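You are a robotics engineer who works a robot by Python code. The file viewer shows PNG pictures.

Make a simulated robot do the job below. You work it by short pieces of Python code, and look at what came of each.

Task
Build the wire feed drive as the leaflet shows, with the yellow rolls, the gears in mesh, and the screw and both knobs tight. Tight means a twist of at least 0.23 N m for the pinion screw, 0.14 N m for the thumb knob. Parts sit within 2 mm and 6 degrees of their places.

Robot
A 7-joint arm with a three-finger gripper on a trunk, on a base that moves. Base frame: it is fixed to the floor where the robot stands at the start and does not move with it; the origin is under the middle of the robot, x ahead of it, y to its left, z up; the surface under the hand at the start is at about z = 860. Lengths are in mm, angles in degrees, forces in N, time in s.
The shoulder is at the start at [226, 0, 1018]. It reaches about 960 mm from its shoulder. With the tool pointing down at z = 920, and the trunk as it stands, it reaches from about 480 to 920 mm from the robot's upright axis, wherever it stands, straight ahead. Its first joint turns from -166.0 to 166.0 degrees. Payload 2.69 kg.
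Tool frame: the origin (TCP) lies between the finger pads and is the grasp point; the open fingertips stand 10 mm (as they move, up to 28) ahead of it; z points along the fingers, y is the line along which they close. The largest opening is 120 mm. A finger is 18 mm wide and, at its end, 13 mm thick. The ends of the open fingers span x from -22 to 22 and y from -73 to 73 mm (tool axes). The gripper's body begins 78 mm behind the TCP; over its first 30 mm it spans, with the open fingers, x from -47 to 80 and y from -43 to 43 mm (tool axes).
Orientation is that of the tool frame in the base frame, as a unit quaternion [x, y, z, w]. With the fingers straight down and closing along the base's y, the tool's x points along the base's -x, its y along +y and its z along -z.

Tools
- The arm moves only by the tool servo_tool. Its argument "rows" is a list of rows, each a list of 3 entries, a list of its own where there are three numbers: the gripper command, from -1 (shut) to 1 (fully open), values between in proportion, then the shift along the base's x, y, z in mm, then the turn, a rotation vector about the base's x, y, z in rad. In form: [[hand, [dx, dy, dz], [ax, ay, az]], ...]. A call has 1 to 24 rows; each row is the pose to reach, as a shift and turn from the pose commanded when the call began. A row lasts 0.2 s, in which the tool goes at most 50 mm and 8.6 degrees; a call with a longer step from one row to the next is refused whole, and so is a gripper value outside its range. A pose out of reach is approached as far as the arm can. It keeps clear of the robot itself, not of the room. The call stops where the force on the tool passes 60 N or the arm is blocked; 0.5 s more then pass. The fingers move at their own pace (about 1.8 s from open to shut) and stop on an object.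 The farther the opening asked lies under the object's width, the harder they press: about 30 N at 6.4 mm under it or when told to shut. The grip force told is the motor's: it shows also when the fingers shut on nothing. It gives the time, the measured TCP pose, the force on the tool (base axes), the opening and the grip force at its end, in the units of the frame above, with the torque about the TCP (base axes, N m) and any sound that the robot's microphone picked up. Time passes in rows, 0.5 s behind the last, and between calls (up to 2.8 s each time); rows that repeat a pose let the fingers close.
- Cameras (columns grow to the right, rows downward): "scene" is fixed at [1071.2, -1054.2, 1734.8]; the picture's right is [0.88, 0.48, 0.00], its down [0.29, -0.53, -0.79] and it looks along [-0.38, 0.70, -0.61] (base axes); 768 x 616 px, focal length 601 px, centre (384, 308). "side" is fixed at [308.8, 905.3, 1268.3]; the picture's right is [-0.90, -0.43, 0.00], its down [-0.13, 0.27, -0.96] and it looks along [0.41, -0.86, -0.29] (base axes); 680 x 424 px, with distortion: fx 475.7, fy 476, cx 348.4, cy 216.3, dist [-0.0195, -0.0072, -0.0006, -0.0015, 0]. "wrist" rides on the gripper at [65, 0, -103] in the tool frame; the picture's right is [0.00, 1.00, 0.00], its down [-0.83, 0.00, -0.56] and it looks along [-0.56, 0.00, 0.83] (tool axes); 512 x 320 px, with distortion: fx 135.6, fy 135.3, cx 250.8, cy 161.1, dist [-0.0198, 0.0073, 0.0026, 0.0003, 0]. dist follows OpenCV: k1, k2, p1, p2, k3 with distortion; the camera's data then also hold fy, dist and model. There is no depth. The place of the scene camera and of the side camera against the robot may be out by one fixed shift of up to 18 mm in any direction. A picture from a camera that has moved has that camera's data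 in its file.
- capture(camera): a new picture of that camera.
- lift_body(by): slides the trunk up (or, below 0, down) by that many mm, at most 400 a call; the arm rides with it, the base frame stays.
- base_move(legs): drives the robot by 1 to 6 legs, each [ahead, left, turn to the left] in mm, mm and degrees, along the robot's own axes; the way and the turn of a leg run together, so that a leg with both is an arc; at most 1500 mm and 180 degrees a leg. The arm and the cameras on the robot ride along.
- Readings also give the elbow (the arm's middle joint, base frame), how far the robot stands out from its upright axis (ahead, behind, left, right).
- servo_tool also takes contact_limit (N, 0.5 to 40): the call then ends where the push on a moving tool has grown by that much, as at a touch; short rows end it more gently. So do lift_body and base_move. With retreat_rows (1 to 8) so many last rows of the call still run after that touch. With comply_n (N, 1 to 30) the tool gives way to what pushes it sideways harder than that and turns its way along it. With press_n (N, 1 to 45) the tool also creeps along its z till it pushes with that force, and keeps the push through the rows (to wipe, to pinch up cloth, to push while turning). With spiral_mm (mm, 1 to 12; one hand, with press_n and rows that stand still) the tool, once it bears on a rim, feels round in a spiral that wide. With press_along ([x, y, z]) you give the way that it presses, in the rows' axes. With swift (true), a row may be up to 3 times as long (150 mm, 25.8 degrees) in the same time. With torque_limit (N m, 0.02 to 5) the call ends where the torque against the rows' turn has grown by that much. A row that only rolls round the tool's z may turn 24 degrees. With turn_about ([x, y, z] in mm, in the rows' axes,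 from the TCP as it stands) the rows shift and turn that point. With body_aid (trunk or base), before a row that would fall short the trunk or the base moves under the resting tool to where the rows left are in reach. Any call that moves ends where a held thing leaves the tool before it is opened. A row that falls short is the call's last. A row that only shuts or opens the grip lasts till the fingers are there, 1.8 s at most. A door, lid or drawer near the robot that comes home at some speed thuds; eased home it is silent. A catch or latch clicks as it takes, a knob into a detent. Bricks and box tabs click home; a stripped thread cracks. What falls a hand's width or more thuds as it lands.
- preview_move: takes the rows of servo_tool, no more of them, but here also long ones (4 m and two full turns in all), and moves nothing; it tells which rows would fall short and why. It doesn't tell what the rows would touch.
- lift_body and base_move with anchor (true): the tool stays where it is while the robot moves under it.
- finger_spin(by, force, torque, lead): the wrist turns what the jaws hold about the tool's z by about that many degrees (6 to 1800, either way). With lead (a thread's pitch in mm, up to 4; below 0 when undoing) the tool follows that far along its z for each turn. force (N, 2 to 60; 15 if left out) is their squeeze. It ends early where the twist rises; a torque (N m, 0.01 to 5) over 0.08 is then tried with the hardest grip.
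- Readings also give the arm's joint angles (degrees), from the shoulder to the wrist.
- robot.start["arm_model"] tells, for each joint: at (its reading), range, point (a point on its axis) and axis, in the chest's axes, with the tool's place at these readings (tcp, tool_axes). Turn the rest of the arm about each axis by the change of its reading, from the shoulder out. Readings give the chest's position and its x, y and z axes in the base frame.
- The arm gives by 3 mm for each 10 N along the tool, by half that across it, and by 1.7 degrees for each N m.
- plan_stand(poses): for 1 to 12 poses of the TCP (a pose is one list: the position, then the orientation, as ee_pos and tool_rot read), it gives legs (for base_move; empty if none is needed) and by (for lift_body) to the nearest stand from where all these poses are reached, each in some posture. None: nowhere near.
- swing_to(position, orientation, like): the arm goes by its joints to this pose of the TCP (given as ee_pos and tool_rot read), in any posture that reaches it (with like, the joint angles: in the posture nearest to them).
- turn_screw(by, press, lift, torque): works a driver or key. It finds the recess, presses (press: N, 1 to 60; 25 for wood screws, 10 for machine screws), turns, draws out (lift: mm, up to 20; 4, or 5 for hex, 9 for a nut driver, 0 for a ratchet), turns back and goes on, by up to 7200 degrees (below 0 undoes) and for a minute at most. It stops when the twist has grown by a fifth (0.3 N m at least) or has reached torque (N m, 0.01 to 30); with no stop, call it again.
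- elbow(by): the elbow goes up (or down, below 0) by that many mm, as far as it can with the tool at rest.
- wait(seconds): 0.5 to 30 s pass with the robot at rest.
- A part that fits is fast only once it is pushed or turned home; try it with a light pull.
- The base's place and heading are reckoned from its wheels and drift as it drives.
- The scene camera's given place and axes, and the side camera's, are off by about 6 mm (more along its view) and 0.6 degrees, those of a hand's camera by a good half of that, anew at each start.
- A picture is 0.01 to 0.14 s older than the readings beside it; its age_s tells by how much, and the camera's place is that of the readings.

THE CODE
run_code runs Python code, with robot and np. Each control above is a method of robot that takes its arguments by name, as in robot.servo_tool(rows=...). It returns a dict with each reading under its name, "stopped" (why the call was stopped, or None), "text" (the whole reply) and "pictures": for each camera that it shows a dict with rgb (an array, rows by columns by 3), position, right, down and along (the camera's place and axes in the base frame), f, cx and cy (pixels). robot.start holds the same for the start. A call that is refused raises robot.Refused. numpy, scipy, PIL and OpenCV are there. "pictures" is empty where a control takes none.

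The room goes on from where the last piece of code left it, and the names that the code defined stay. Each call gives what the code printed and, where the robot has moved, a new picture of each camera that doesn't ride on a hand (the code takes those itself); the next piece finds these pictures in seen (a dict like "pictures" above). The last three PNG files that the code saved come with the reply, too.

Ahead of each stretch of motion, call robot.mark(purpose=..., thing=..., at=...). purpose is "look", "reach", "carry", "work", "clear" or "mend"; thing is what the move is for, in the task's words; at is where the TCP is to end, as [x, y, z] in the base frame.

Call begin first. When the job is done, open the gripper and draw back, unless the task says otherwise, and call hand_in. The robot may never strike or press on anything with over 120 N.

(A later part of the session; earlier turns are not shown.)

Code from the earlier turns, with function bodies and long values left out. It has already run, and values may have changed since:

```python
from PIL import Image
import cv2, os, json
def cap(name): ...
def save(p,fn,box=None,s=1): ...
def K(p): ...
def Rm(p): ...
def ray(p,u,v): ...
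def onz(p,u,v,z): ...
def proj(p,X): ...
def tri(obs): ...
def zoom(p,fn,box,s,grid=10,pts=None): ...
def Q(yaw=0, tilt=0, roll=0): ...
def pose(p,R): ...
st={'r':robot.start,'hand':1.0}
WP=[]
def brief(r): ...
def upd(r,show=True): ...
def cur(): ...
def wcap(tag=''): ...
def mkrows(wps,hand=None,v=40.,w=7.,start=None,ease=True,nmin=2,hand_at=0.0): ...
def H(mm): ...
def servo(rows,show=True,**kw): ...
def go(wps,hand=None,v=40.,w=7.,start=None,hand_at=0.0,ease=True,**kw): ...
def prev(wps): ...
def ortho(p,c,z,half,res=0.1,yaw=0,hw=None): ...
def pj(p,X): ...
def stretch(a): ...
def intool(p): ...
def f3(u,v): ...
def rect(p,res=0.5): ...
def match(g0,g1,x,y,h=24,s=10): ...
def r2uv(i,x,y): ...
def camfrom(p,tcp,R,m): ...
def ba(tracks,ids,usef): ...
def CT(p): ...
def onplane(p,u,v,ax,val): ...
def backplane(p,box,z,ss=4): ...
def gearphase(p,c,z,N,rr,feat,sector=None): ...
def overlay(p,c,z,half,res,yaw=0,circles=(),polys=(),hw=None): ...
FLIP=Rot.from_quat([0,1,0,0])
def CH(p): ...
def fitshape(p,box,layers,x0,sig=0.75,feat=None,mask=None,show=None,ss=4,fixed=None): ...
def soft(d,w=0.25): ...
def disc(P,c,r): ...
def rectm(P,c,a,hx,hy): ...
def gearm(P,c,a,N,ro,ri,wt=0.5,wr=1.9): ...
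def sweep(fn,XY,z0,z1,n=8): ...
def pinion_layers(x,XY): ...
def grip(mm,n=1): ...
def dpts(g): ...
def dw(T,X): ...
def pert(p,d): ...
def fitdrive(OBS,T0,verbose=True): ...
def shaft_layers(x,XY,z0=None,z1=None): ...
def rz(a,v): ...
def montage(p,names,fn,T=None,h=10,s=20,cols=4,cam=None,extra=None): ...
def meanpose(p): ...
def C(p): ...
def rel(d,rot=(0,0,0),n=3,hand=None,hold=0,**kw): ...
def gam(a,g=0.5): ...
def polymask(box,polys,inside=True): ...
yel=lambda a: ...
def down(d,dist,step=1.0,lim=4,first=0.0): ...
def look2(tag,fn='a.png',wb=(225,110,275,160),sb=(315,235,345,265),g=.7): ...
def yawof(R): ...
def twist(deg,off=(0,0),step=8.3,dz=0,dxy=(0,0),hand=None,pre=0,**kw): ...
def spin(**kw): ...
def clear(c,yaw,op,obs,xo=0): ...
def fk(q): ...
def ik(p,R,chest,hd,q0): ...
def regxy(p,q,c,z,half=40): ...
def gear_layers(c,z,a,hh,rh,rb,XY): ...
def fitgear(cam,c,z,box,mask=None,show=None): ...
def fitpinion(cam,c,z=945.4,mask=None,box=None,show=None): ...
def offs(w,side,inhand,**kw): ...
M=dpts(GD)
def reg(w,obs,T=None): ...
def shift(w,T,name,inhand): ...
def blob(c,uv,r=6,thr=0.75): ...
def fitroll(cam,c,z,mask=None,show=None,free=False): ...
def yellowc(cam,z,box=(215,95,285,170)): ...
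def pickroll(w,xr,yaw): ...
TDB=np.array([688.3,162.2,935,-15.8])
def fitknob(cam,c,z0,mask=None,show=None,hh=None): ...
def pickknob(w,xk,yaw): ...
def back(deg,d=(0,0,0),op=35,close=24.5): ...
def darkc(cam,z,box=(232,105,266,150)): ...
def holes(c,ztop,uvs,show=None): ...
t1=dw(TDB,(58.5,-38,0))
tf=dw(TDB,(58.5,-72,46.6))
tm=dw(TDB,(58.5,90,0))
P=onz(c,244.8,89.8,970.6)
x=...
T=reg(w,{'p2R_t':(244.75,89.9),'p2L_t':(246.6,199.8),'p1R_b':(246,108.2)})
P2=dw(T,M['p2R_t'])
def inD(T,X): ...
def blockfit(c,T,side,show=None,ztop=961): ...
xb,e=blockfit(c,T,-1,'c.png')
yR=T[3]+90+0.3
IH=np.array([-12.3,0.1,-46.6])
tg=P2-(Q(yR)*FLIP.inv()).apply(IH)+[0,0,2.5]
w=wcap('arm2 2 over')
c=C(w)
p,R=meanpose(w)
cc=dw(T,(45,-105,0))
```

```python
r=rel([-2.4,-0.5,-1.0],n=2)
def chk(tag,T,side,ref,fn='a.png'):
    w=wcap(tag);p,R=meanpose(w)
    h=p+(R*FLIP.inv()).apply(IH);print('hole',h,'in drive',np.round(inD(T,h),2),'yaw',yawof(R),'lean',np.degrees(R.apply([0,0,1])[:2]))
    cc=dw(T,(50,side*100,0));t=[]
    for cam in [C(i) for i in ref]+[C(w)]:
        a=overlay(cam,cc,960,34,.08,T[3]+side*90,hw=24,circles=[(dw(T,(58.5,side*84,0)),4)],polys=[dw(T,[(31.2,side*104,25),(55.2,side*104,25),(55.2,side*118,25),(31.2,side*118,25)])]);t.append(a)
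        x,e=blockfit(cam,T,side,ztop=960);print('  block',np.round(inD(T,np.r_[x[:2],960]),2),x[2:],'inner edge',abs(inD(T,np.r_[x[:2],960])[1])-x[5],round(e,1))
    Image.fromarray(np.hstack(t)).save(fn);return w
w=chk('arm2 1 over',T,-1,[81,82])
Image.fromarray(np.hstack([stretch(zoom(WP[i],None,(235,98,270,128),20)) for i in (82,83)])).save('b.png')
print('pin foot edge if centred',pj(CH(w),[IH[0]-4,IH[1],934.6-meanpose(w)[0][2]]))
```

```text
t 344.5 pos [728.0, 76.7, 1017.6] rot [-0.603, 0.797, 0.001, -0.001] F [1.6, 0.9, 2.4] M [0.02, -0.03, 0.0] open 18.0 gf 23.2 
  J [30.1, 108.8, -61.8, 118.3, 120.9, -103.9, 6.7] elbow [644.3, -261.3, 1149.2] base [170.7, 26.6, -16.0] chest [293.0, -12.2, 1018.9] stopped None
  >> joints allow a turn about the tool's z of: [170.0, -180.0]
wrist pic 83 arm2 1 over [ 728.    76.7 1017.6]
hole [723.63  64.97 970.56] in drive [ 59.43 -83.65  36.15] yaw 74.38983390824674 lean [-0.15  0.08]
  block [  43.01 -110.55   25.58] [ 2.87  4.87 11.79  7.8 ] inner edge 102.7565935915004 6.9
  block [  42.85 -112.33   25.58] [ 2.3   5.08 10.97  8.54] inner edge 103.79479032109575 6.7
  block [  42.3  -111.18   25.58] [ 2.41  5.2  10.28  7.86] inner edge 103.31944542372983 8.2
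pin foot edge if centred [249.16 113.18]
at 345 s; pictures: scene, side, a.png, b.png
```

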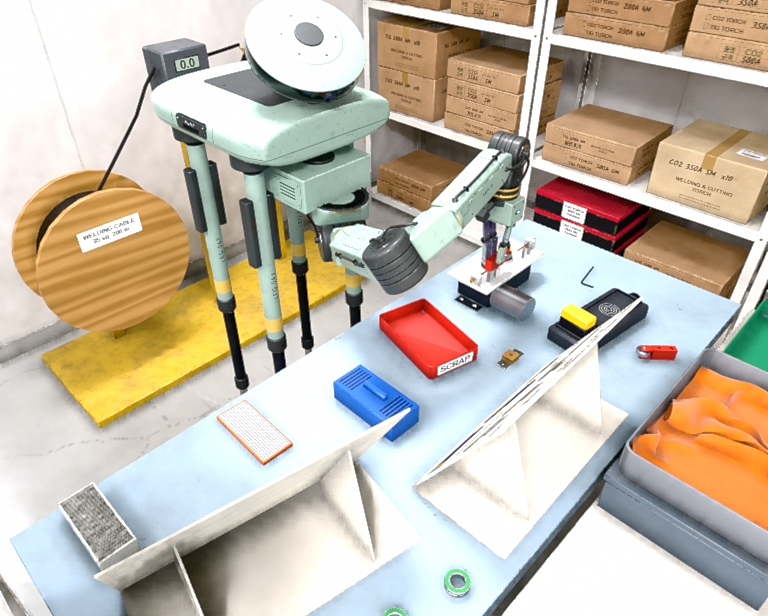

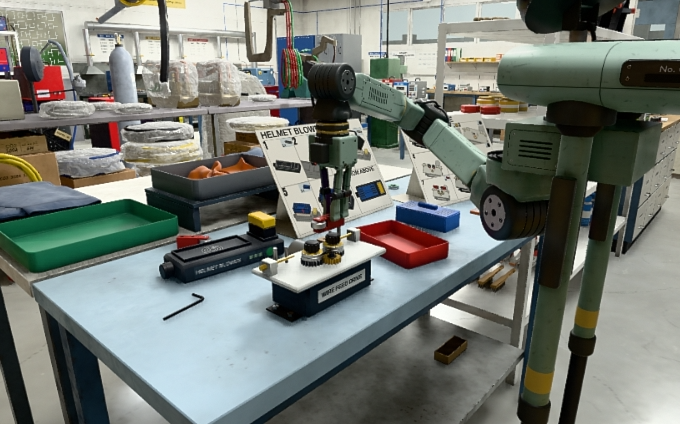

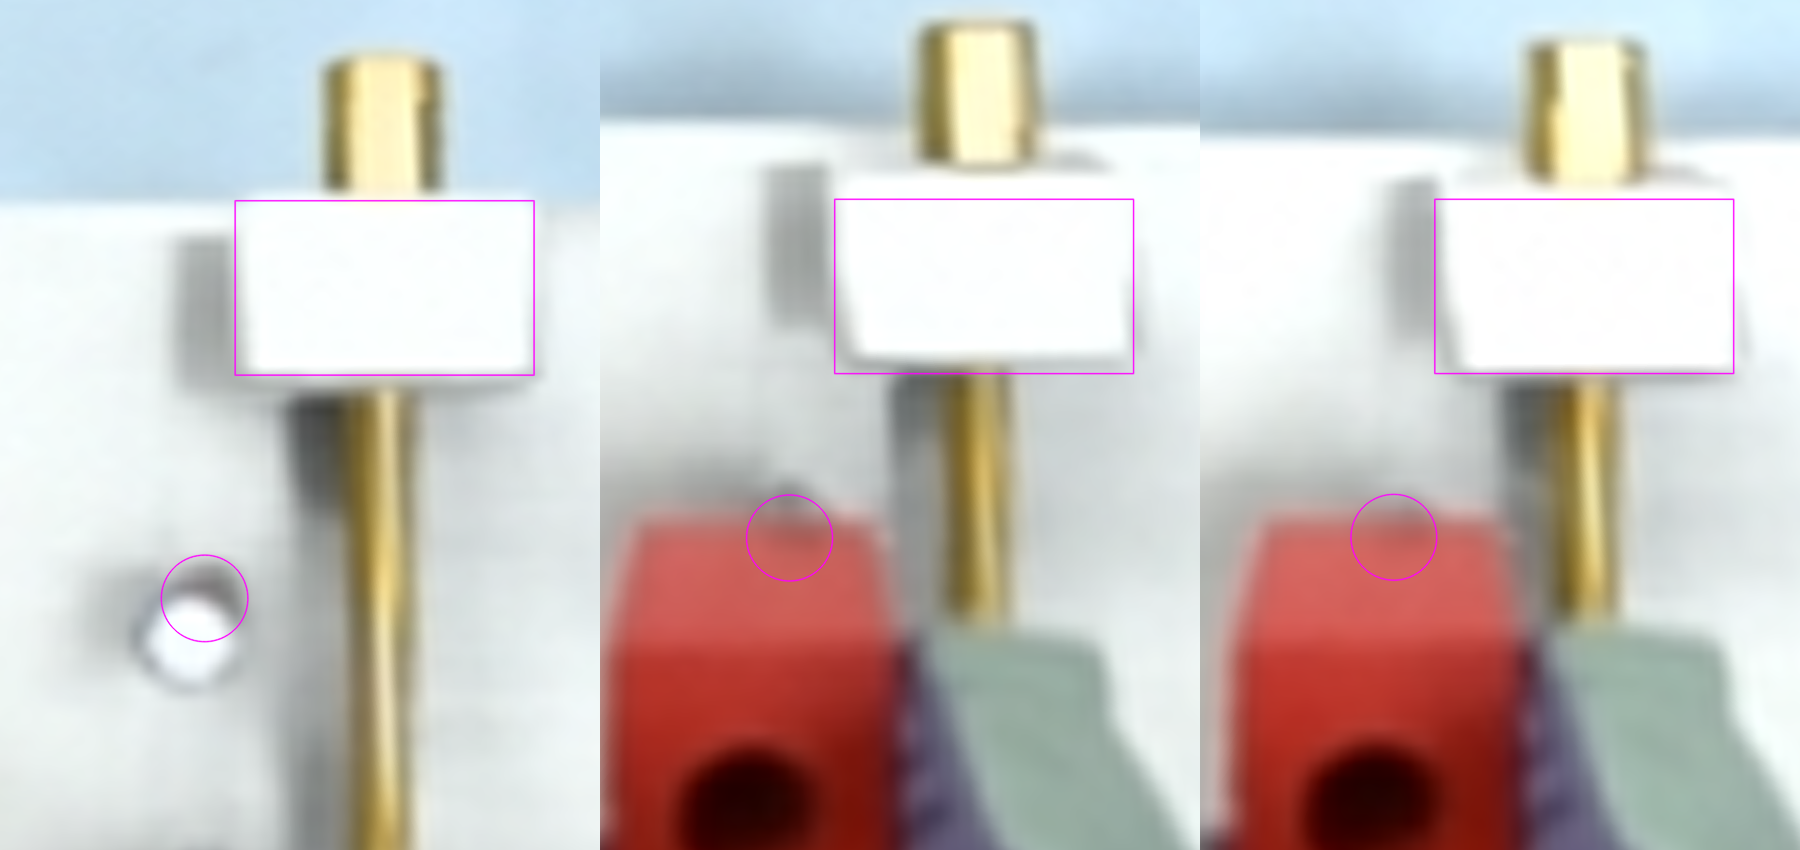

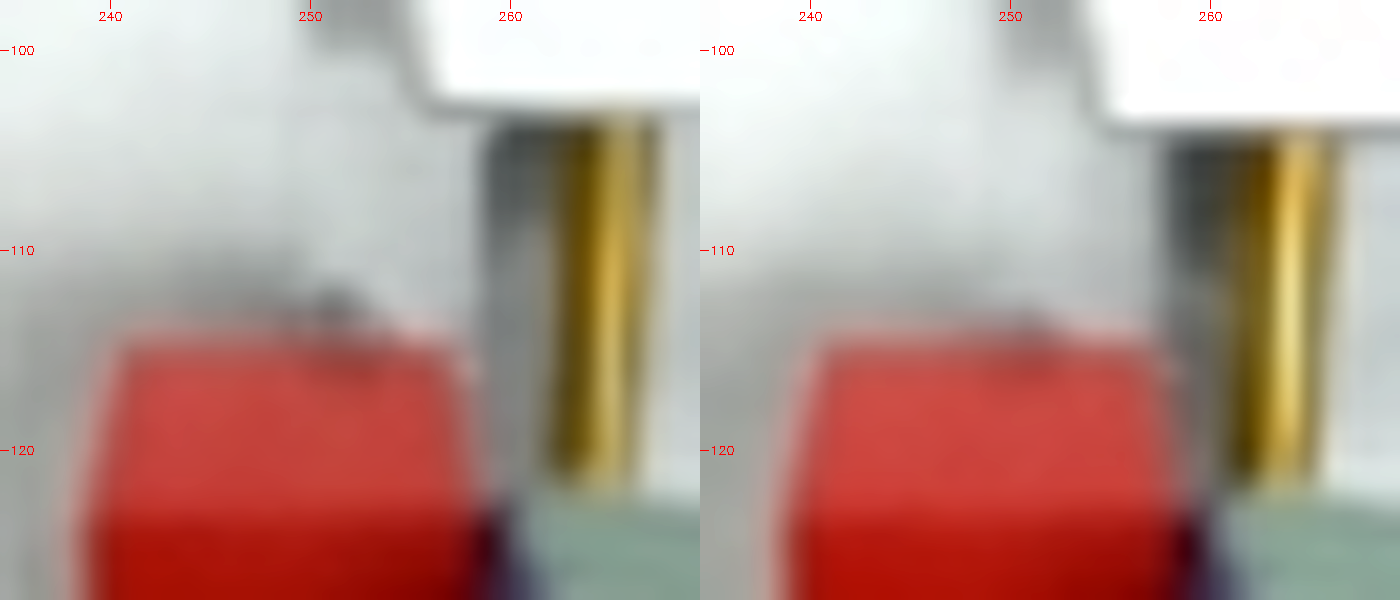

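```python
h=st['hand'];d=rz(T[3],[-1.5,-0.5])
r=servo([[h,[float(d[0]),float(d[1]),-z],[0,0,0]] for z in [-0.3,0,1,2,3,4,5,6,7,8,9.5,11]],contact_limit=7);st['cmd']=None
w=chk('arm2 on',T,-1,[83])
Image.fromarray(np.hstack([gam(zoom(WP[i],None,(230,105,270,210),8),.7) for i in (83,84)]+[zoom(cap('side'),None,(300,200,360,260),14)])).save('b.png')
```

```text
t 347.2 pos [724.6, 76.1, 1007.6] rot [-0.603, 0.797, 0.002, 0.0] F [0.4, 2.0, -0.6] M [0.05, -0.02, -0.01] open 18.0 gf 23.5 
  J [30.3, 107.7, -62.6, 120.0, 119.9, -103.0, 7.3] elbow [642.3, -263.1, 1143.0] base [170.7, 26.6, -16.0] chest [293.2, -11.5, 1018.4] stopped None
  >> joints allow a turn about the tool's z of: [170.0, -180.0]
wrist pic 84 arm2 on [ 724.6   76.1 1007.6]
hole [721.39  64.41 960.25] in drive [ 57.43 -84.8   25.84] yaw 74.35880850343707 lean [-0.15  0.2 ]
  block [  42.3  -111.18   25.58] [ 2.41  5.2  10.28  7.86] inner edge 103.31944542372983 8.2
  block [  42.14 -111.82   25.58] [ 2.39  5.08 10.71  7.96] inner edge 103.85861851688384 8.2
at 347 s; pictures: scene, side, a.png, b.png
```

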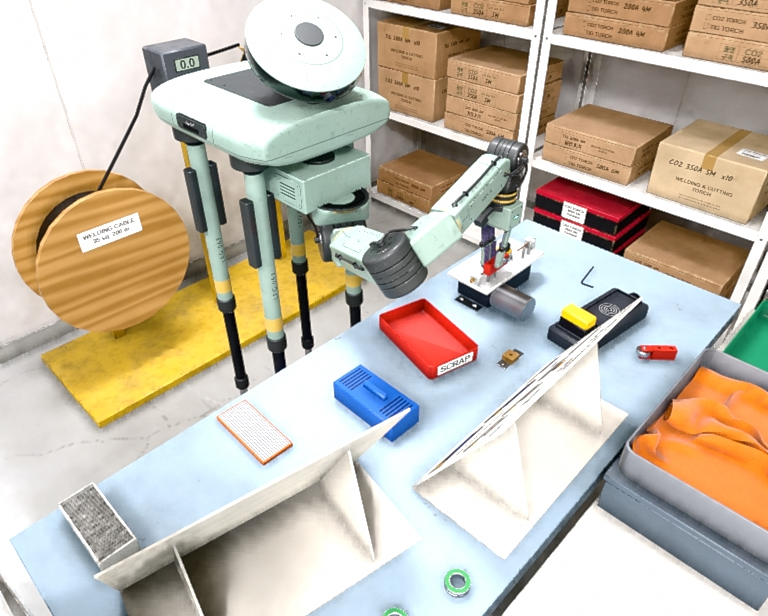

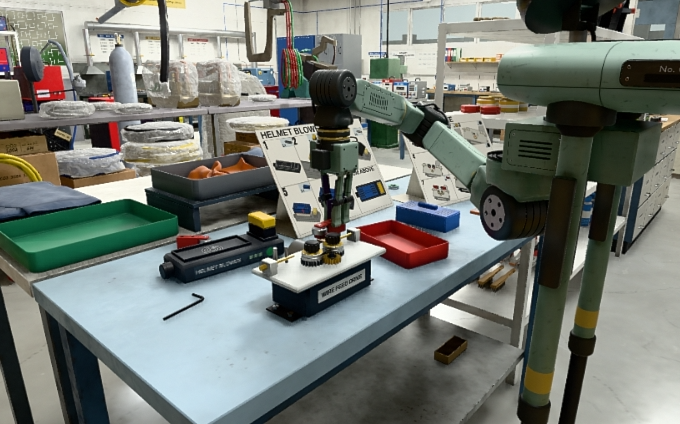

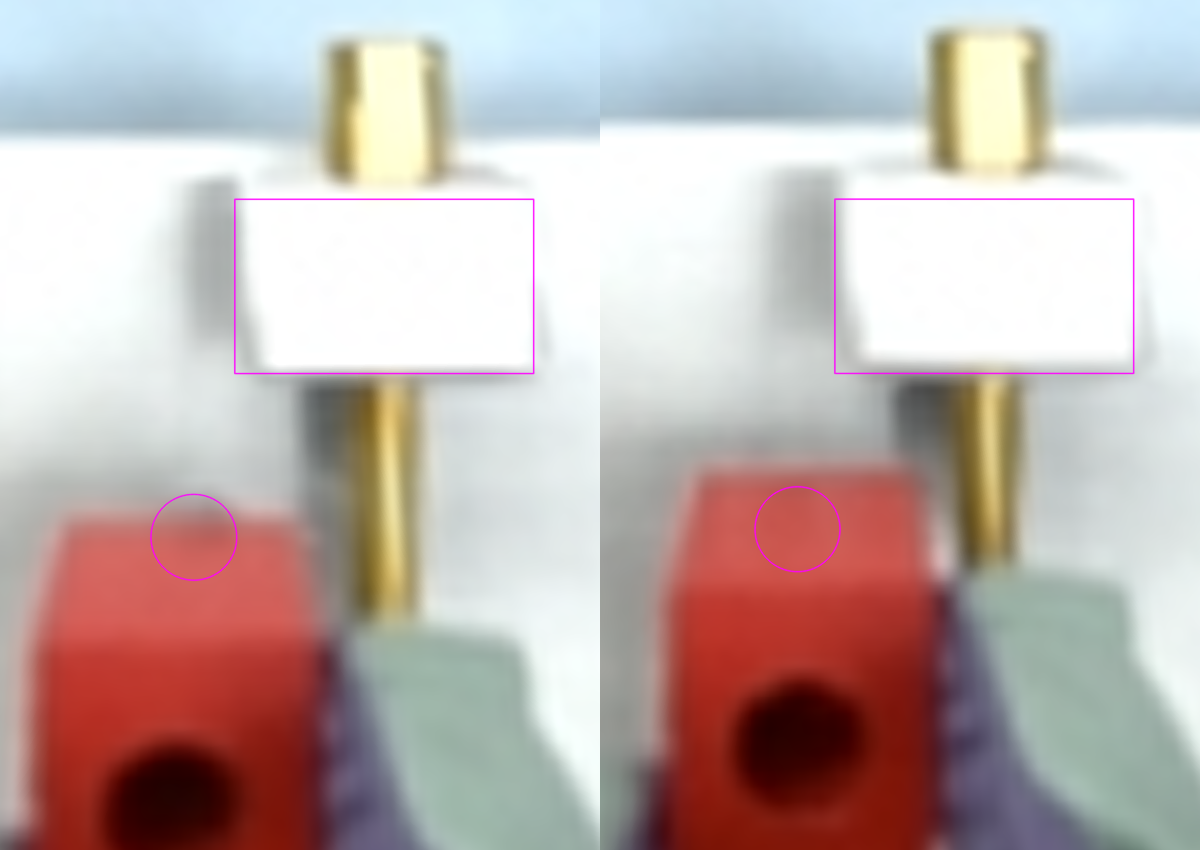

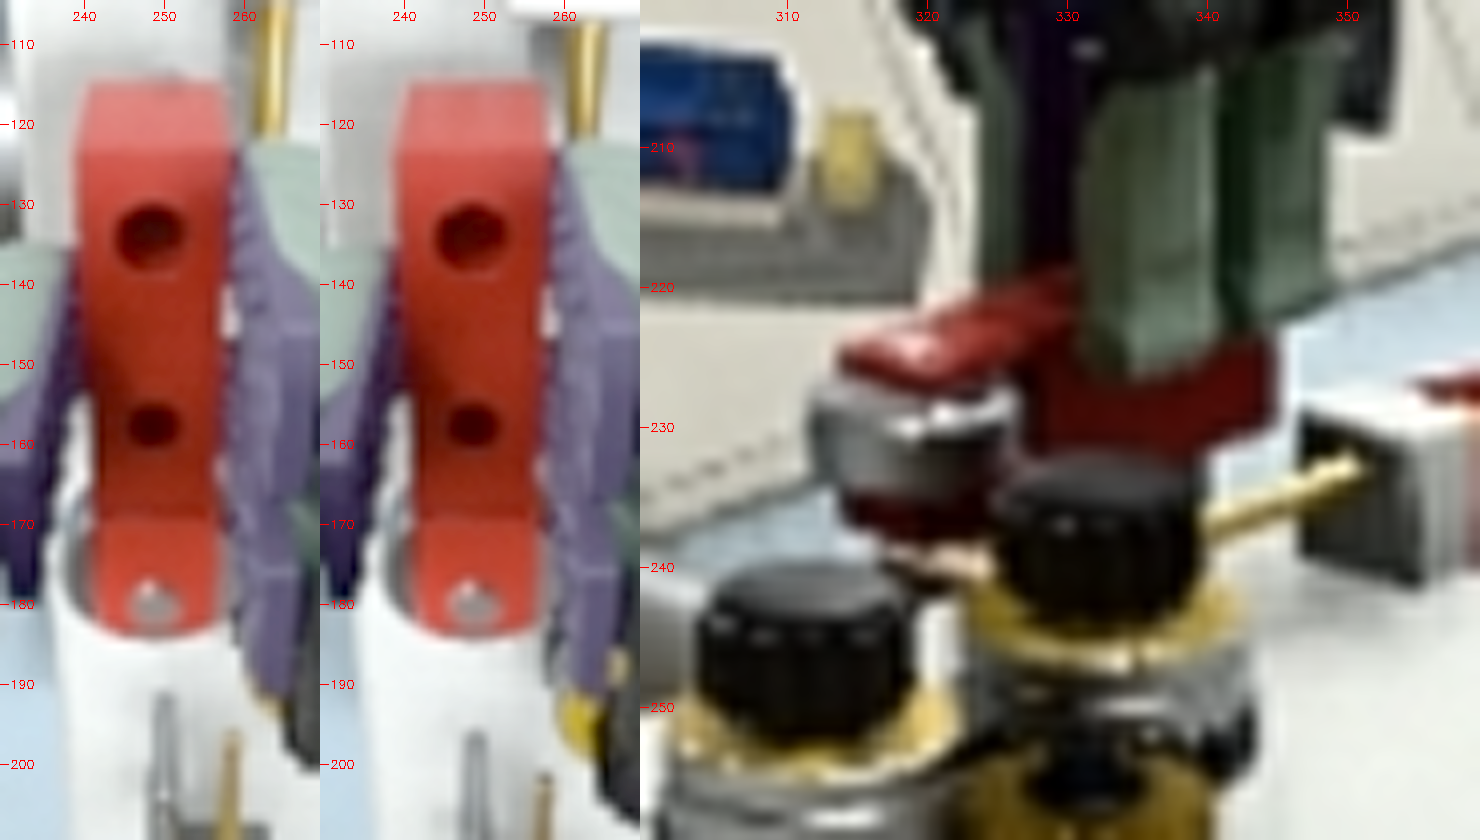

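```python
h=st['hand']
r=servo([[h,[0.3,0.3,-z],[0,0,0]] for z in [2,4,6,8,10,12,14,16,18,20,22,23.5,25,26,27,28,29,30]],contact_limit=7);st['cmd']=None
w=chk('arm2 seated',T,-1,[84])
Image.fromarray(np.hstack([gam(zoom(WP[i],None,(230,105,270,210),8),.7) for i in (84,85)]+[zoom(cap('side'),None,(300,200,360,260),14)])).save('b.png')
```

```text
t 350.6 pos [724.9, 76.2, 982.6] rot [-0.604, 0.797, 0.003, 0.001] F [2.2, 5.0, -2.0] M [0.08, -0.04, 0.02] open 18.0 gf 23.4 
  J [30.6, 105.7, -64.8, 122.3, 117.5, -101.4, 7.9] elbow [647.4, -269.8, 1132.4] base [170.7, 26.6, -16.0] chest [293.2, -11.4, 1018.4] stopped stopped in row 14: the force on the tool changed by as much as was asked; the commanded pose now lies on the row's line, as far along as the tool got
  >> joints allow a turn about the tool's z of: [170.0, -180.0] | stopped in row 14: the force on the tool changed by as much as was asked; the commanded pose now lies on the row's line, as far along as the tool got
wrist pic 85 arm2 seated [724.9  76.2 982.6]
hole [720.99  64.83 935.28] in drive [ 56.93 -84.51   0.86] yaw 74.40508591519266 lean [-0.23  0.29]
  block [  42.14 -111.82   25.58] [ 2.39  5.08 10.71  7.96] inner edge 103.85861851688384 8.2
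  block [  41.83 -111.98   25.58] [ 1.9   5.31 10.54  8.29] inner edge 103.6937243094698 15.6
at 351 s; pictures: scene, side, a.png, b.png
```

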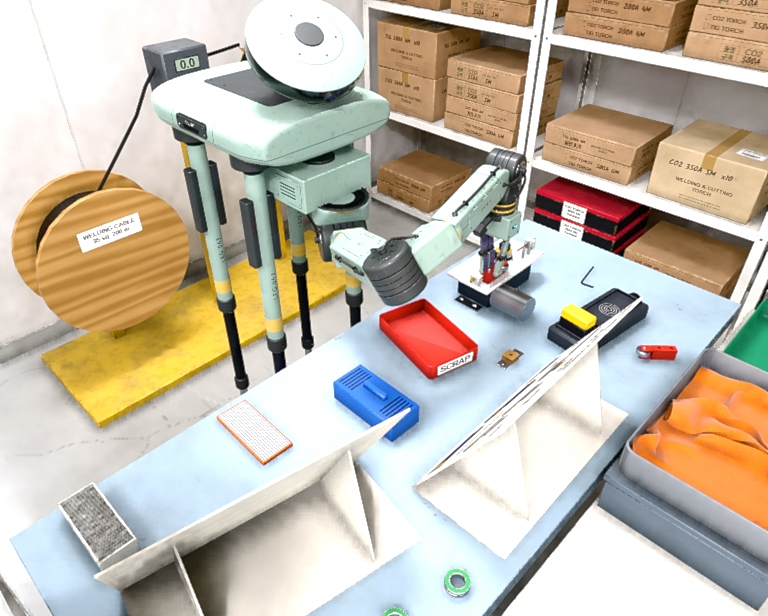

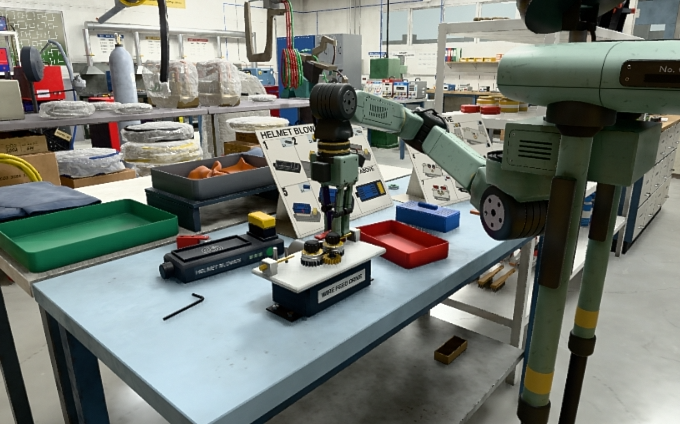

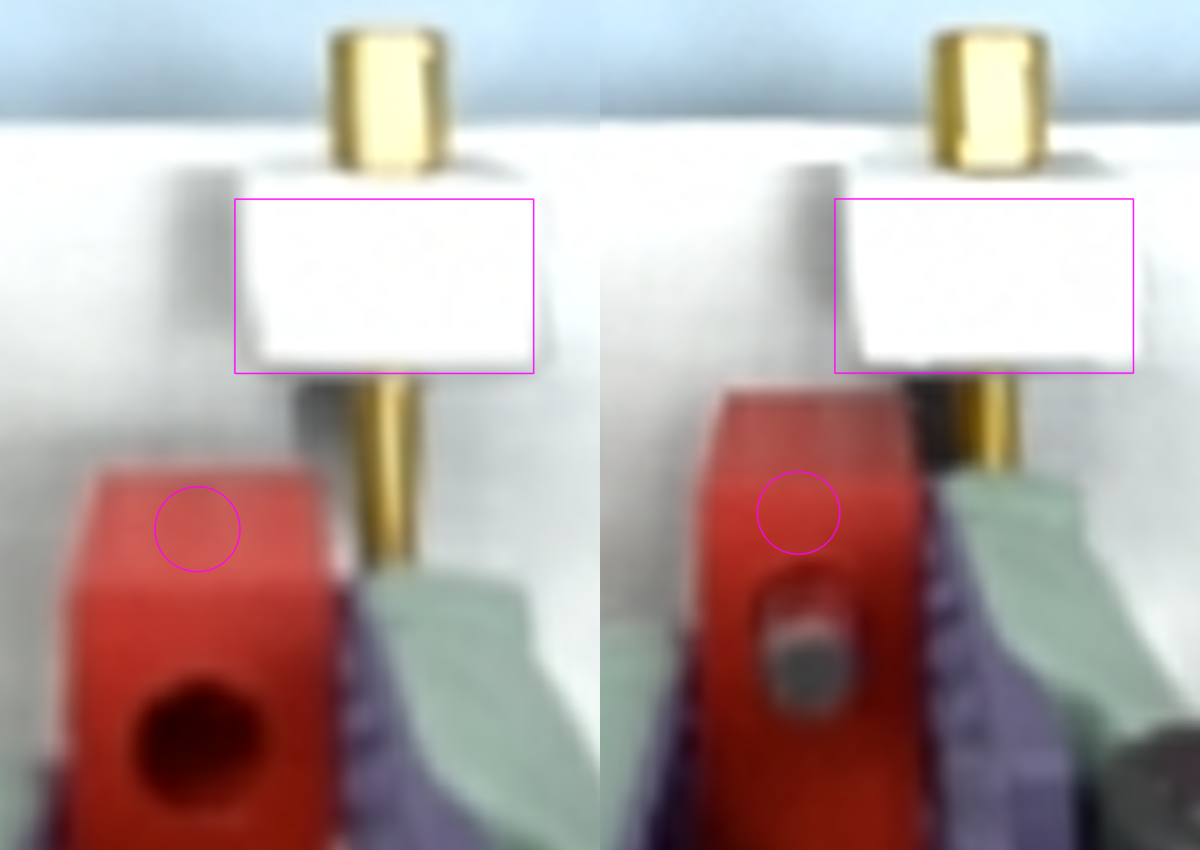

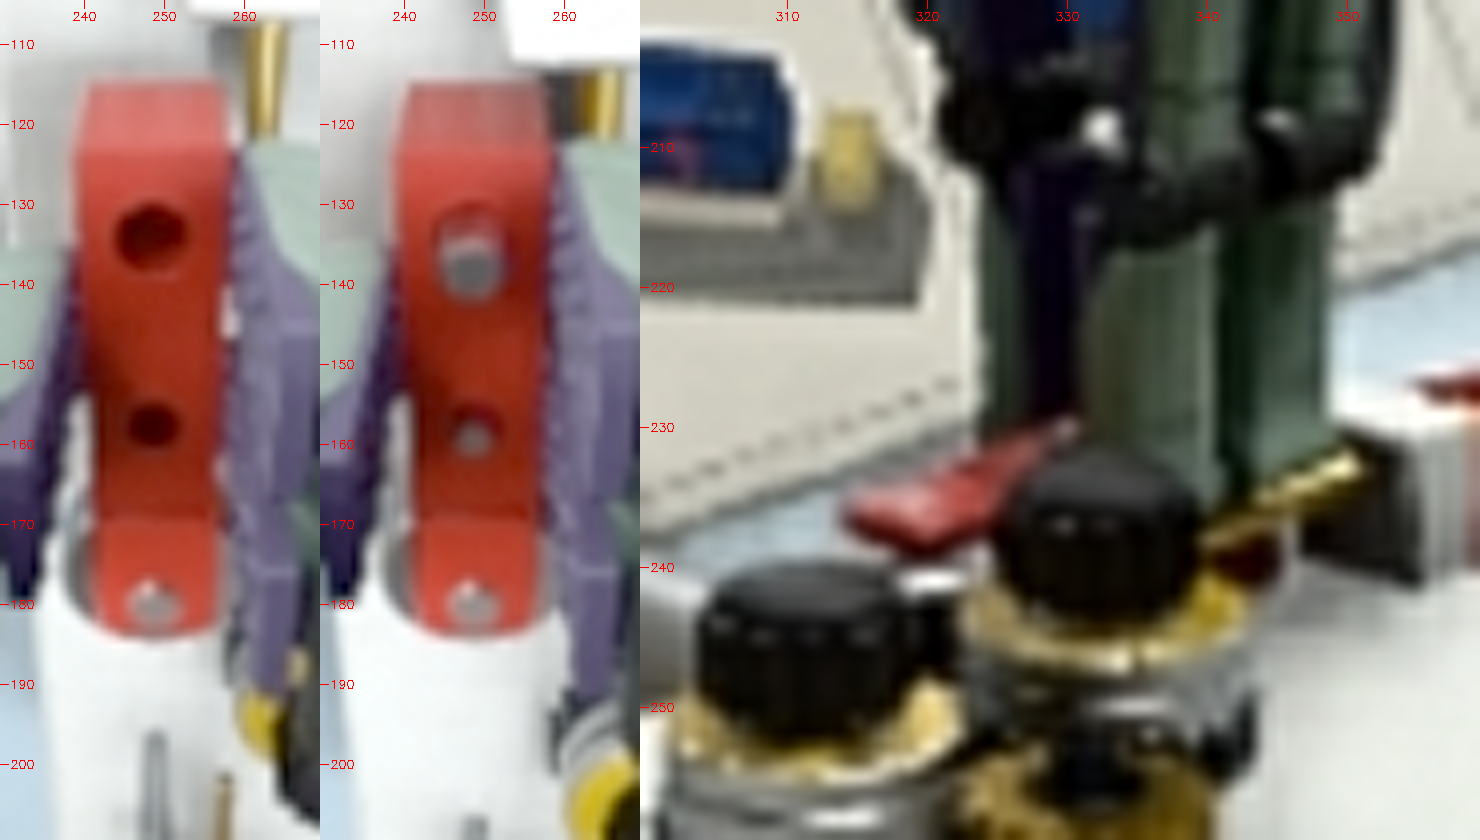

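```python
robot.mark(purpose='work',thing='pressure arm (red)',at=[725,76.5,981])
r=down((0.3,0.6),3.5,step=.7,lim=8)
w=wcap('arm2 pressed');print(meanpose(w)[0])
Image.fromarray(np.hstack([gam(zoom(WP[i],None,(230,105,270,190),10),.7) for i in (85,86)])).save('b.png')
# plan the stand for the far arm
q0=np.array(st['r']['joint angles']);ch=np.array(st['r']['chest position'])
G1=np.r_[np.array([1141.8,87.7])+rz(-154.65,[12,0]),906.5];PL=dw(T,(58.5,72,46.6))
for L in (200,250,300,350,430):
    chn=ch+np.r_[rz(-16,[0,L]),0];print('left',L)
    for nm,P,y in [('pick',G1,205.3),('pickhi',G1+[0,0,100],205.3),('place',PL,254.4),('placehi',PL+[0,0,45],254.4),('pick b',G1,25.3),('place b',PL,74.4)]:
        best=max((ik(P,Q(y),chn,-16,np.r_[q0[:6],j]) for j in(-150,0,150)),key=lambda t:t[1]-10*t[2])
        print('  ',nm,best[0].round(),round(best[1],1),round(best[2],1),best[3].round())
```

```text
t 352.5 pos [724.9, 76.3, 982.5] rot [-0.603, 0.798, 0.001, 0.0] F [0.7, 0.4, 1.3] M [-0.04, -0.02, 0.01] open 18.0 gf 23.7 
  J [30.4, 105.7, -64.9, 122.3, 117.4, -101.6, 8.0] elbow [647.1, -267.1, 1128.8] base [170.6, 26.5, -16.0] chest [293.1, -11.7, 1018.4] stopped stopped in row 5: the force on the tool changed by as much as was asked; the commanded pose now lies on the row's line, as far along as the tool got
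  >> joints allow a turn about the tool's z of: [170.0, -180.0] | stopped in row 5: the force on the tool changed by as much as was asked; the commanded pose now lies on the row's line, as far along as the tool got
wrist pic 86 arm2 pressed [724.9  76.3 982.5]
[725.48  76.41 982.97]
left 200
   pick [   6.  113. -126.   40.  132.  -87.  164.] 8.2 0.0 [ 771.   52. 1137.]
   pickhi [  -4.  109. -104.   11.  107. -106.  155.] 8.9 0.8 [ 787.  118. 1130.]
   place [  35.   95.  -58.  127.  115. -112. -172.] 0.0 0.0 [ 690. -107. 1070.]
   placehi [ 49. 122. -63. 123. 131. -92. 172.] 0.2 0.0 [ 596. -103. 1225.]
   pick b [ 10. 104. -99.  40. 106. -95. -12.] 19.8 0.0 [ 775.   32. 1100.]
   place b [ 43. 108. -63. 127. 120. -99.   1.] 16.1 0.0 [ 647. -119. 1143.]
left 250
   pick [  13.  112. -120.   44.  126.  -87.  163.] 9.5 0.0 [ 770.   62. 1138.]
   pickhi [   6.  113. -110.   24.  117. -103.  156.] 11.4 0.0 [ 783.  106. 1146.]
   place [ 58. 118. -64. 130. 127. -89. 168.] 4.3 0.0 [ 572.  -90. 1200.]
   placehi [ 58. 118. -59. 126. 131. -95. 167.] 4.6 0.0 [ 573.  -86. 1205.]
   pick b [ 16. 104. -97.  44. 105. -95. -14.] 19.9 0.0 [ 774.   44. 1101.]
   place b [ 53. 108. -61. 130. 122. -99.  -6.] 16.2 0.0 [ 609. -103. 1143.]
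left 300
   pick [  20.  110. -111.   46.  119.  -90.  161.] 11.2 0.0 [ 770.   75. 1128.]
   pickhi [  12.  112. -105.   28.  113. -103.  154.] 11.6 0.0 [ 784.  119. 1147.]
   place [ 66. 113. -62. 132. 126. -93. 162.] 9.6 0.0 [ 545.  -69. 1174.]
   placehi [ 66. 114. -56. 127. 130. -99. 162.] 9.8 0.0 [ 548.  -63. 1184.]
   pick b [ 21. 104. -97.  46. 105. -95. -17.] 19.9 0.0 [ 772.   65. 1101.]
   place b [ 63. 107. -60. 132. 123. -99. -14.] 14.7 0.0 [ 565.  -77. 1143.]
left 350
   pick [  25.  107. -104.   46.  111.  -92.  158.] 14.2 0.0 [ 771.   96. 1114.]
   pickhi [  17.  112. -104.   28.  113. -103.  150.] 11.8 0.0 [ 788.  145. 1146.]
   place [ 74. 109. -60. 133. 124. -97. 155.] 14.1 0.0 [ 514.  -38. 1152.]
   placehi [  74.  112.  -55.  128.  129. -101.  155.] 12.4 0.0 [ 516.  -30. 1170.]
   pick b [ 25. 104. -97.  46. 105. -95. -21.] 19.9 0.0 [ 772.   92. 1101.]
   place b [ 73. 107. -60. 133. 124. -99. -23.] 14.1 0.0 [ 520.  -41. 1143.]
left 430
   pick [  30.  104. -100.   41.  107.  -95.  150.] 19.6 0.0 [ 777.  148. 1102.]
   pickhi [  15.  111. -119.   13.  123. -105.  135.] 10.5 0.0 [ 816.  224. 1133.]
   place [ 88. 108. -61. 131. 123. -99. 140.] 15.8 0.0 [ 458.   38. 1144.]
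   placehi [  87.  111.  -56.  126.  128. -102.  139.] 12.9 0.0 [ 460.   47. 1165.]
   pick b [ 30. 104. -98.  41. 105. -95. -30.] 19.9 0.0 [ 778.  147. 1100.]
   place b [ 88. 108. -61. 131. 123. -99. -40.] 15.8 0.0 [ 458.   38. 1143.]
at 352 s; pictures: scene, side, b.png
```

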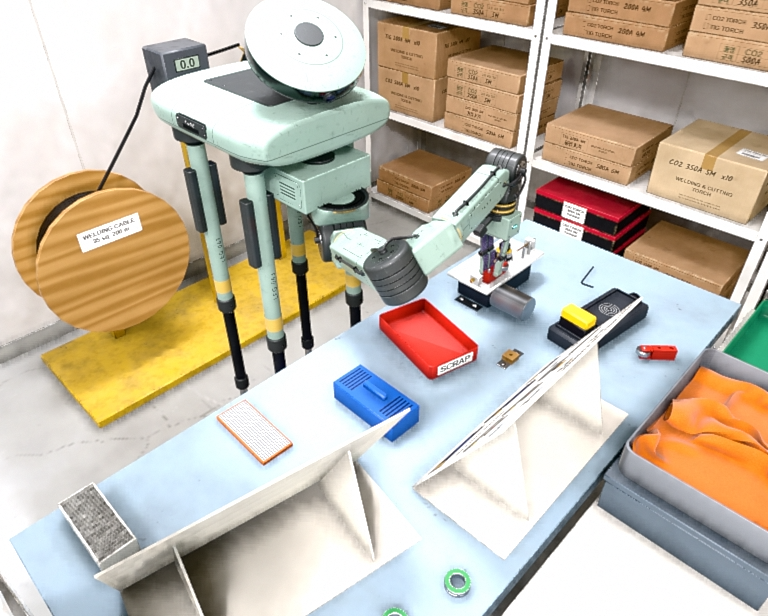

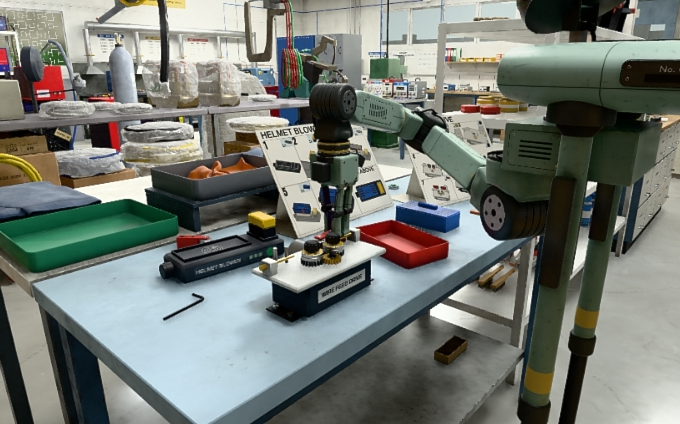

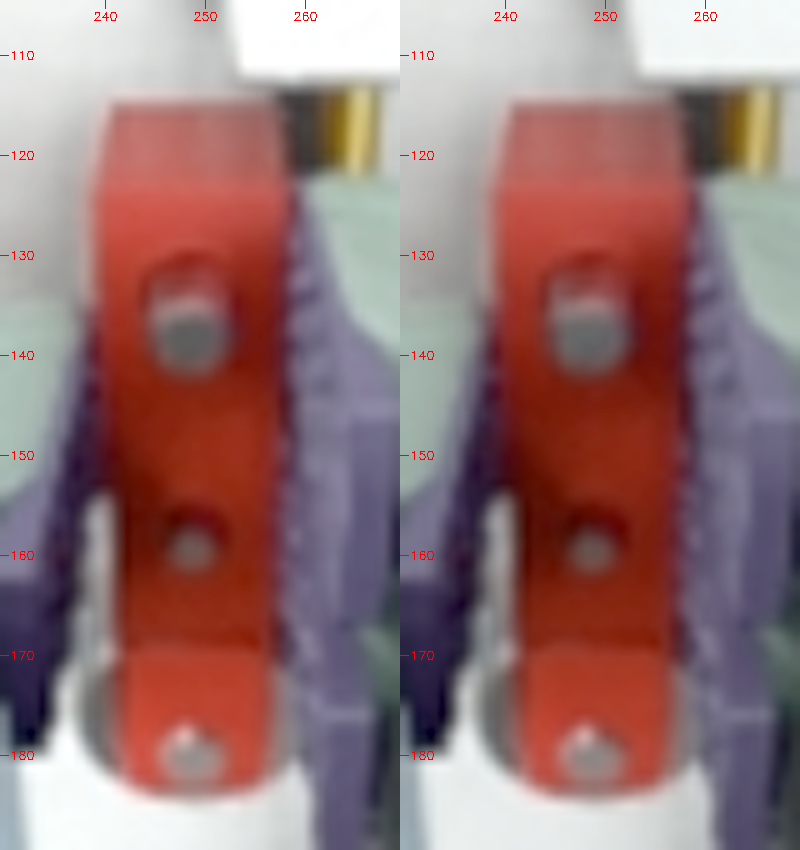

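```python
robot.mark(purpose='clear',thing='pressure arm (red)',at=[725,76.5,1025])
r=grip(25)
w=wcap('arm2 released')
p,R=cur()
r=go([([p[0],p[1],1025],R)],start=cur(),v=20)
w=wcap('arm2 done')
Image.fromarray(np.hstack([gam(zoom(WP[i],None,(230,95,285,190),10),.7) for i in (86,87,88)])).save('b.png')
p,R=cur()
for L in (100,150,200,250):
    o=np.r_[rz(-16,[0,L]),0]
    rows=[[st['hand'],[float(x) for x in P-o-p],[float(x) for x in (Q(y)*R.inv()).as_rotvec()]] for P,y in [(G1+[-60,0,110],30),(G1+[0,0,50],25.3),(G1+[8,0,0],25.3),(G1+[-30,0,110],25.3),(PL+[0,-45,45],74.4),(PL,74.4)]]
    print(L,robot.preview_move(rows=rows)['text'][:500])
```

```text
t 353.0 pos [724.8, 76.3, 982.4] rot [-0.603, 0.798, 0.001, 0.0] F [0.1, -0.1, 0.3] M [-0.01, 0.01, 0.0] open 24.7 gf 0.0 
  J [30.4, 105.7, -64.9, 122.3, 117.4, -101.6, 8.1] elbow [648.5, -264.5, 1130.7] base [170.6, 26.6, -16.0] chest [293.1, -11.6, 1018.4] stopped None
  >> mean force: [-0.01, -0.14, 0.06] | joints allow a turn about the tool's z of: [170.0, -180.0]
wrist pic 87 arm2 released [724.8  76.3 982.4]
t 354.2 pos [725.4, 77.0, 1025.6] rot [-0.603, 0.798, 0.001, 0.0] F [-0.7, 0.1, 0.5] M [0.0, 0.0, 0.01] open 24.7 gf 0.0 
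  J [29.5, 108.3, -60.5, 117.8, 121.2, -105.5, 7.3] elbow [645.9, -257.9, 1147.5] base [170.6, 26.6, -16.0] chest [293.0, -11.6, 1018.5] stopped None
  >> joints allow a turn about the tool's z of: [170.0, -180.0]
wrist pic 88 arm2 done [ 725.4   77.  1025.6]
100 would fall short: row 2, 3, 4 (row 2: the arm is stretched; short by 28.0 mm and 1.0 degrees; another posture of the arm reaches the last pose; with body_aid the robot looks for a place from which the rows are in reach)
150 every row is in reach
200 every row is in reach
250 every row is in reach
at 354 s; pictures: scene, side, b.png
```

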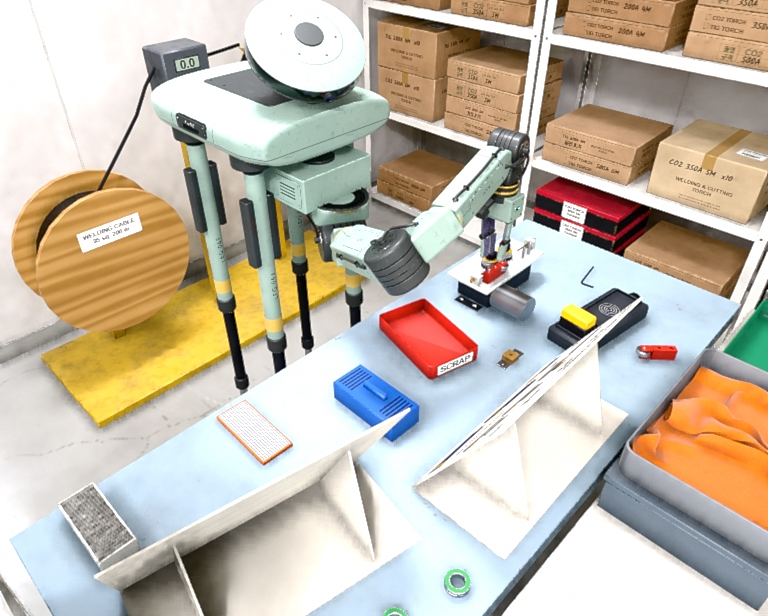

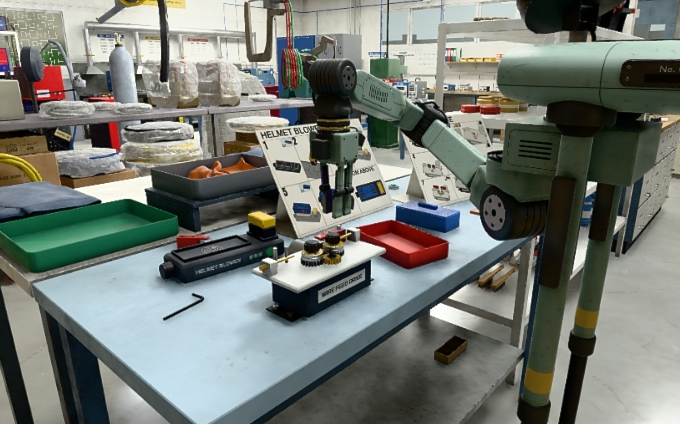

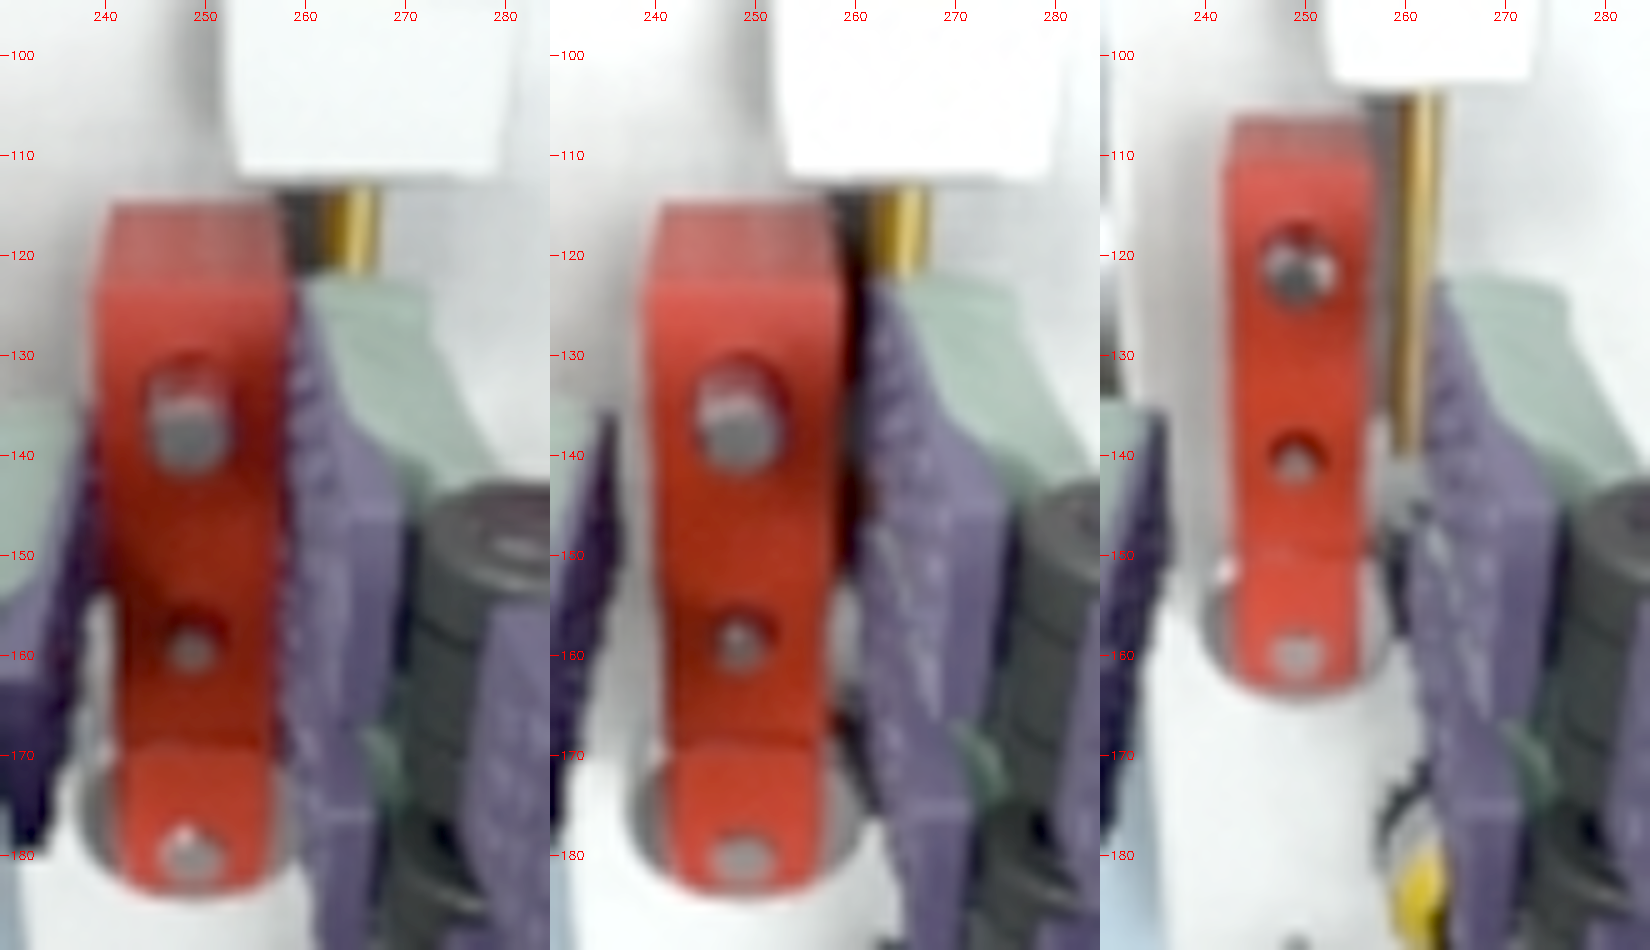

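```python
robot.mark(purpose='reach',thing='second pressure arm (red)',at=[1131,80,932])
r=robot.base_move(legs=[[0,230,0]]);upd(r);st['cmd']=None
w=wcap('standC')
c=C(w);u,v=pj(c,np.array([1125,80,886.]));print(u,v);u=int(u);v=int(v)
zoom(w,'b.png',(max(u-35,0),v-35,u+35,v+35),12,pts=pj(c,np.array([[1141.8,87.7,886],[1118.1,76.5,886]])))
Image.fromarray(cv2.resize(w['rgb'],None,fx=2.5,fy=2.5,interpolation=cv2.INTER_CUBIC)).save('a.png')
montage(w,['p2L_t','p1L_t','tubeL','p2L_b'],'c.png',T=T)
```

```text
t 356.6 pos [789.7, 294.5, 1025.3] rot [-0.603, 0.798, 0.002, -0.002] F [-0.4, -0.1, -0.3] M [0.02, -0.06, -0.01] open 24.7 gf 0.0 
  J [29.5, 108.3, -60.5, 117.8, 121.2, -105.5, 7.3] elbow [706.6, -38.9, 1145.1] base [232.5, 241.8, -16.2] chest [354.6, 207.0, 1017.1] stopped None
wrist pic 89 standC [ 789.7  294.5 1025.3]
-118.85182268114141 -4.692186506129616
Traceback (most recent call last):
  File "code98", line 5, in <module>
    zoom(w,'b.png',(max(u-35,0),v-35,u+35,v+35),12,pts=pj(c,np.array([[1141.8,87.7,886],[1118.1,76.5,886]])))
    ~~~~^^^^^^^^^^^^^^^^^^^^^^^^^^^^^^^^^^^^^^^^^^^^^^^^^^^^^^^^^^^^^^^^^^^^^^^^^^^^^^^^^^^^^^^^^^^^^^^^^^^^^
  File "code2", line 26, in zoom
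    b=cv2.resize(a[y0:y1,x0:x1],None,fx=s,fy=s,interpolation=cv2.INTER_CUBIC).copy()
      ~~~~~~~~~~^^^^^^^^^^^^^^^^^^^^^^^^^^^^^^^^^^^^^^^^^^^^^^^^^^^^^^^^^^^^^
cv2.error: OpenCV(4.12.0) /io/opencv/modules/imgproc/src/resize.cpp:4208: error: (-215:Assertion failed) !ssize.empty() in function 'resize'
at 357 s; pictures: scene, side
```

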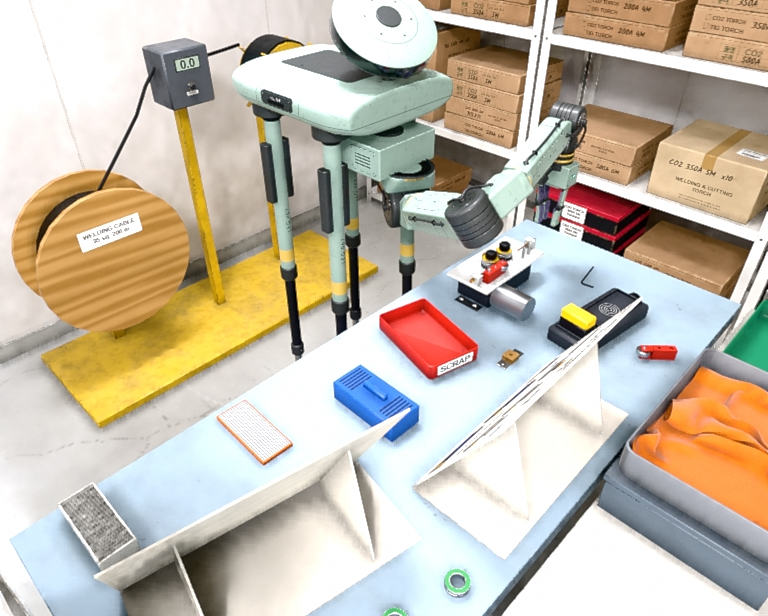

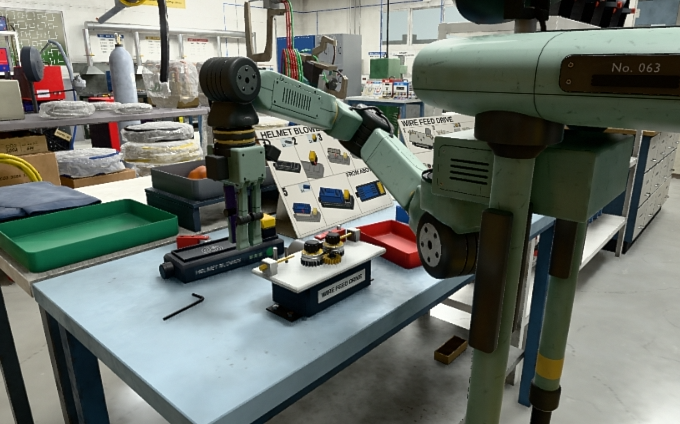

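```python
Image.fromarray(cv2.resize(w['rgb'],None,fx=2.5,fy=2.5,interpolation=cv2.INTER_CUBIC)).save('a.png')
montage(w,['p2L_t','p1L_t','tubeL','p2L_b'],'c.png',T=T)
zoom(WP[81],'b.png',(40,120,90,170),14,pts=pj(C(81),np.array([[1141.8,87.7,886],[1118.1,76.5,886]])));
```

```text
at 357 s; pictures: a.png, c.png, b.png
```

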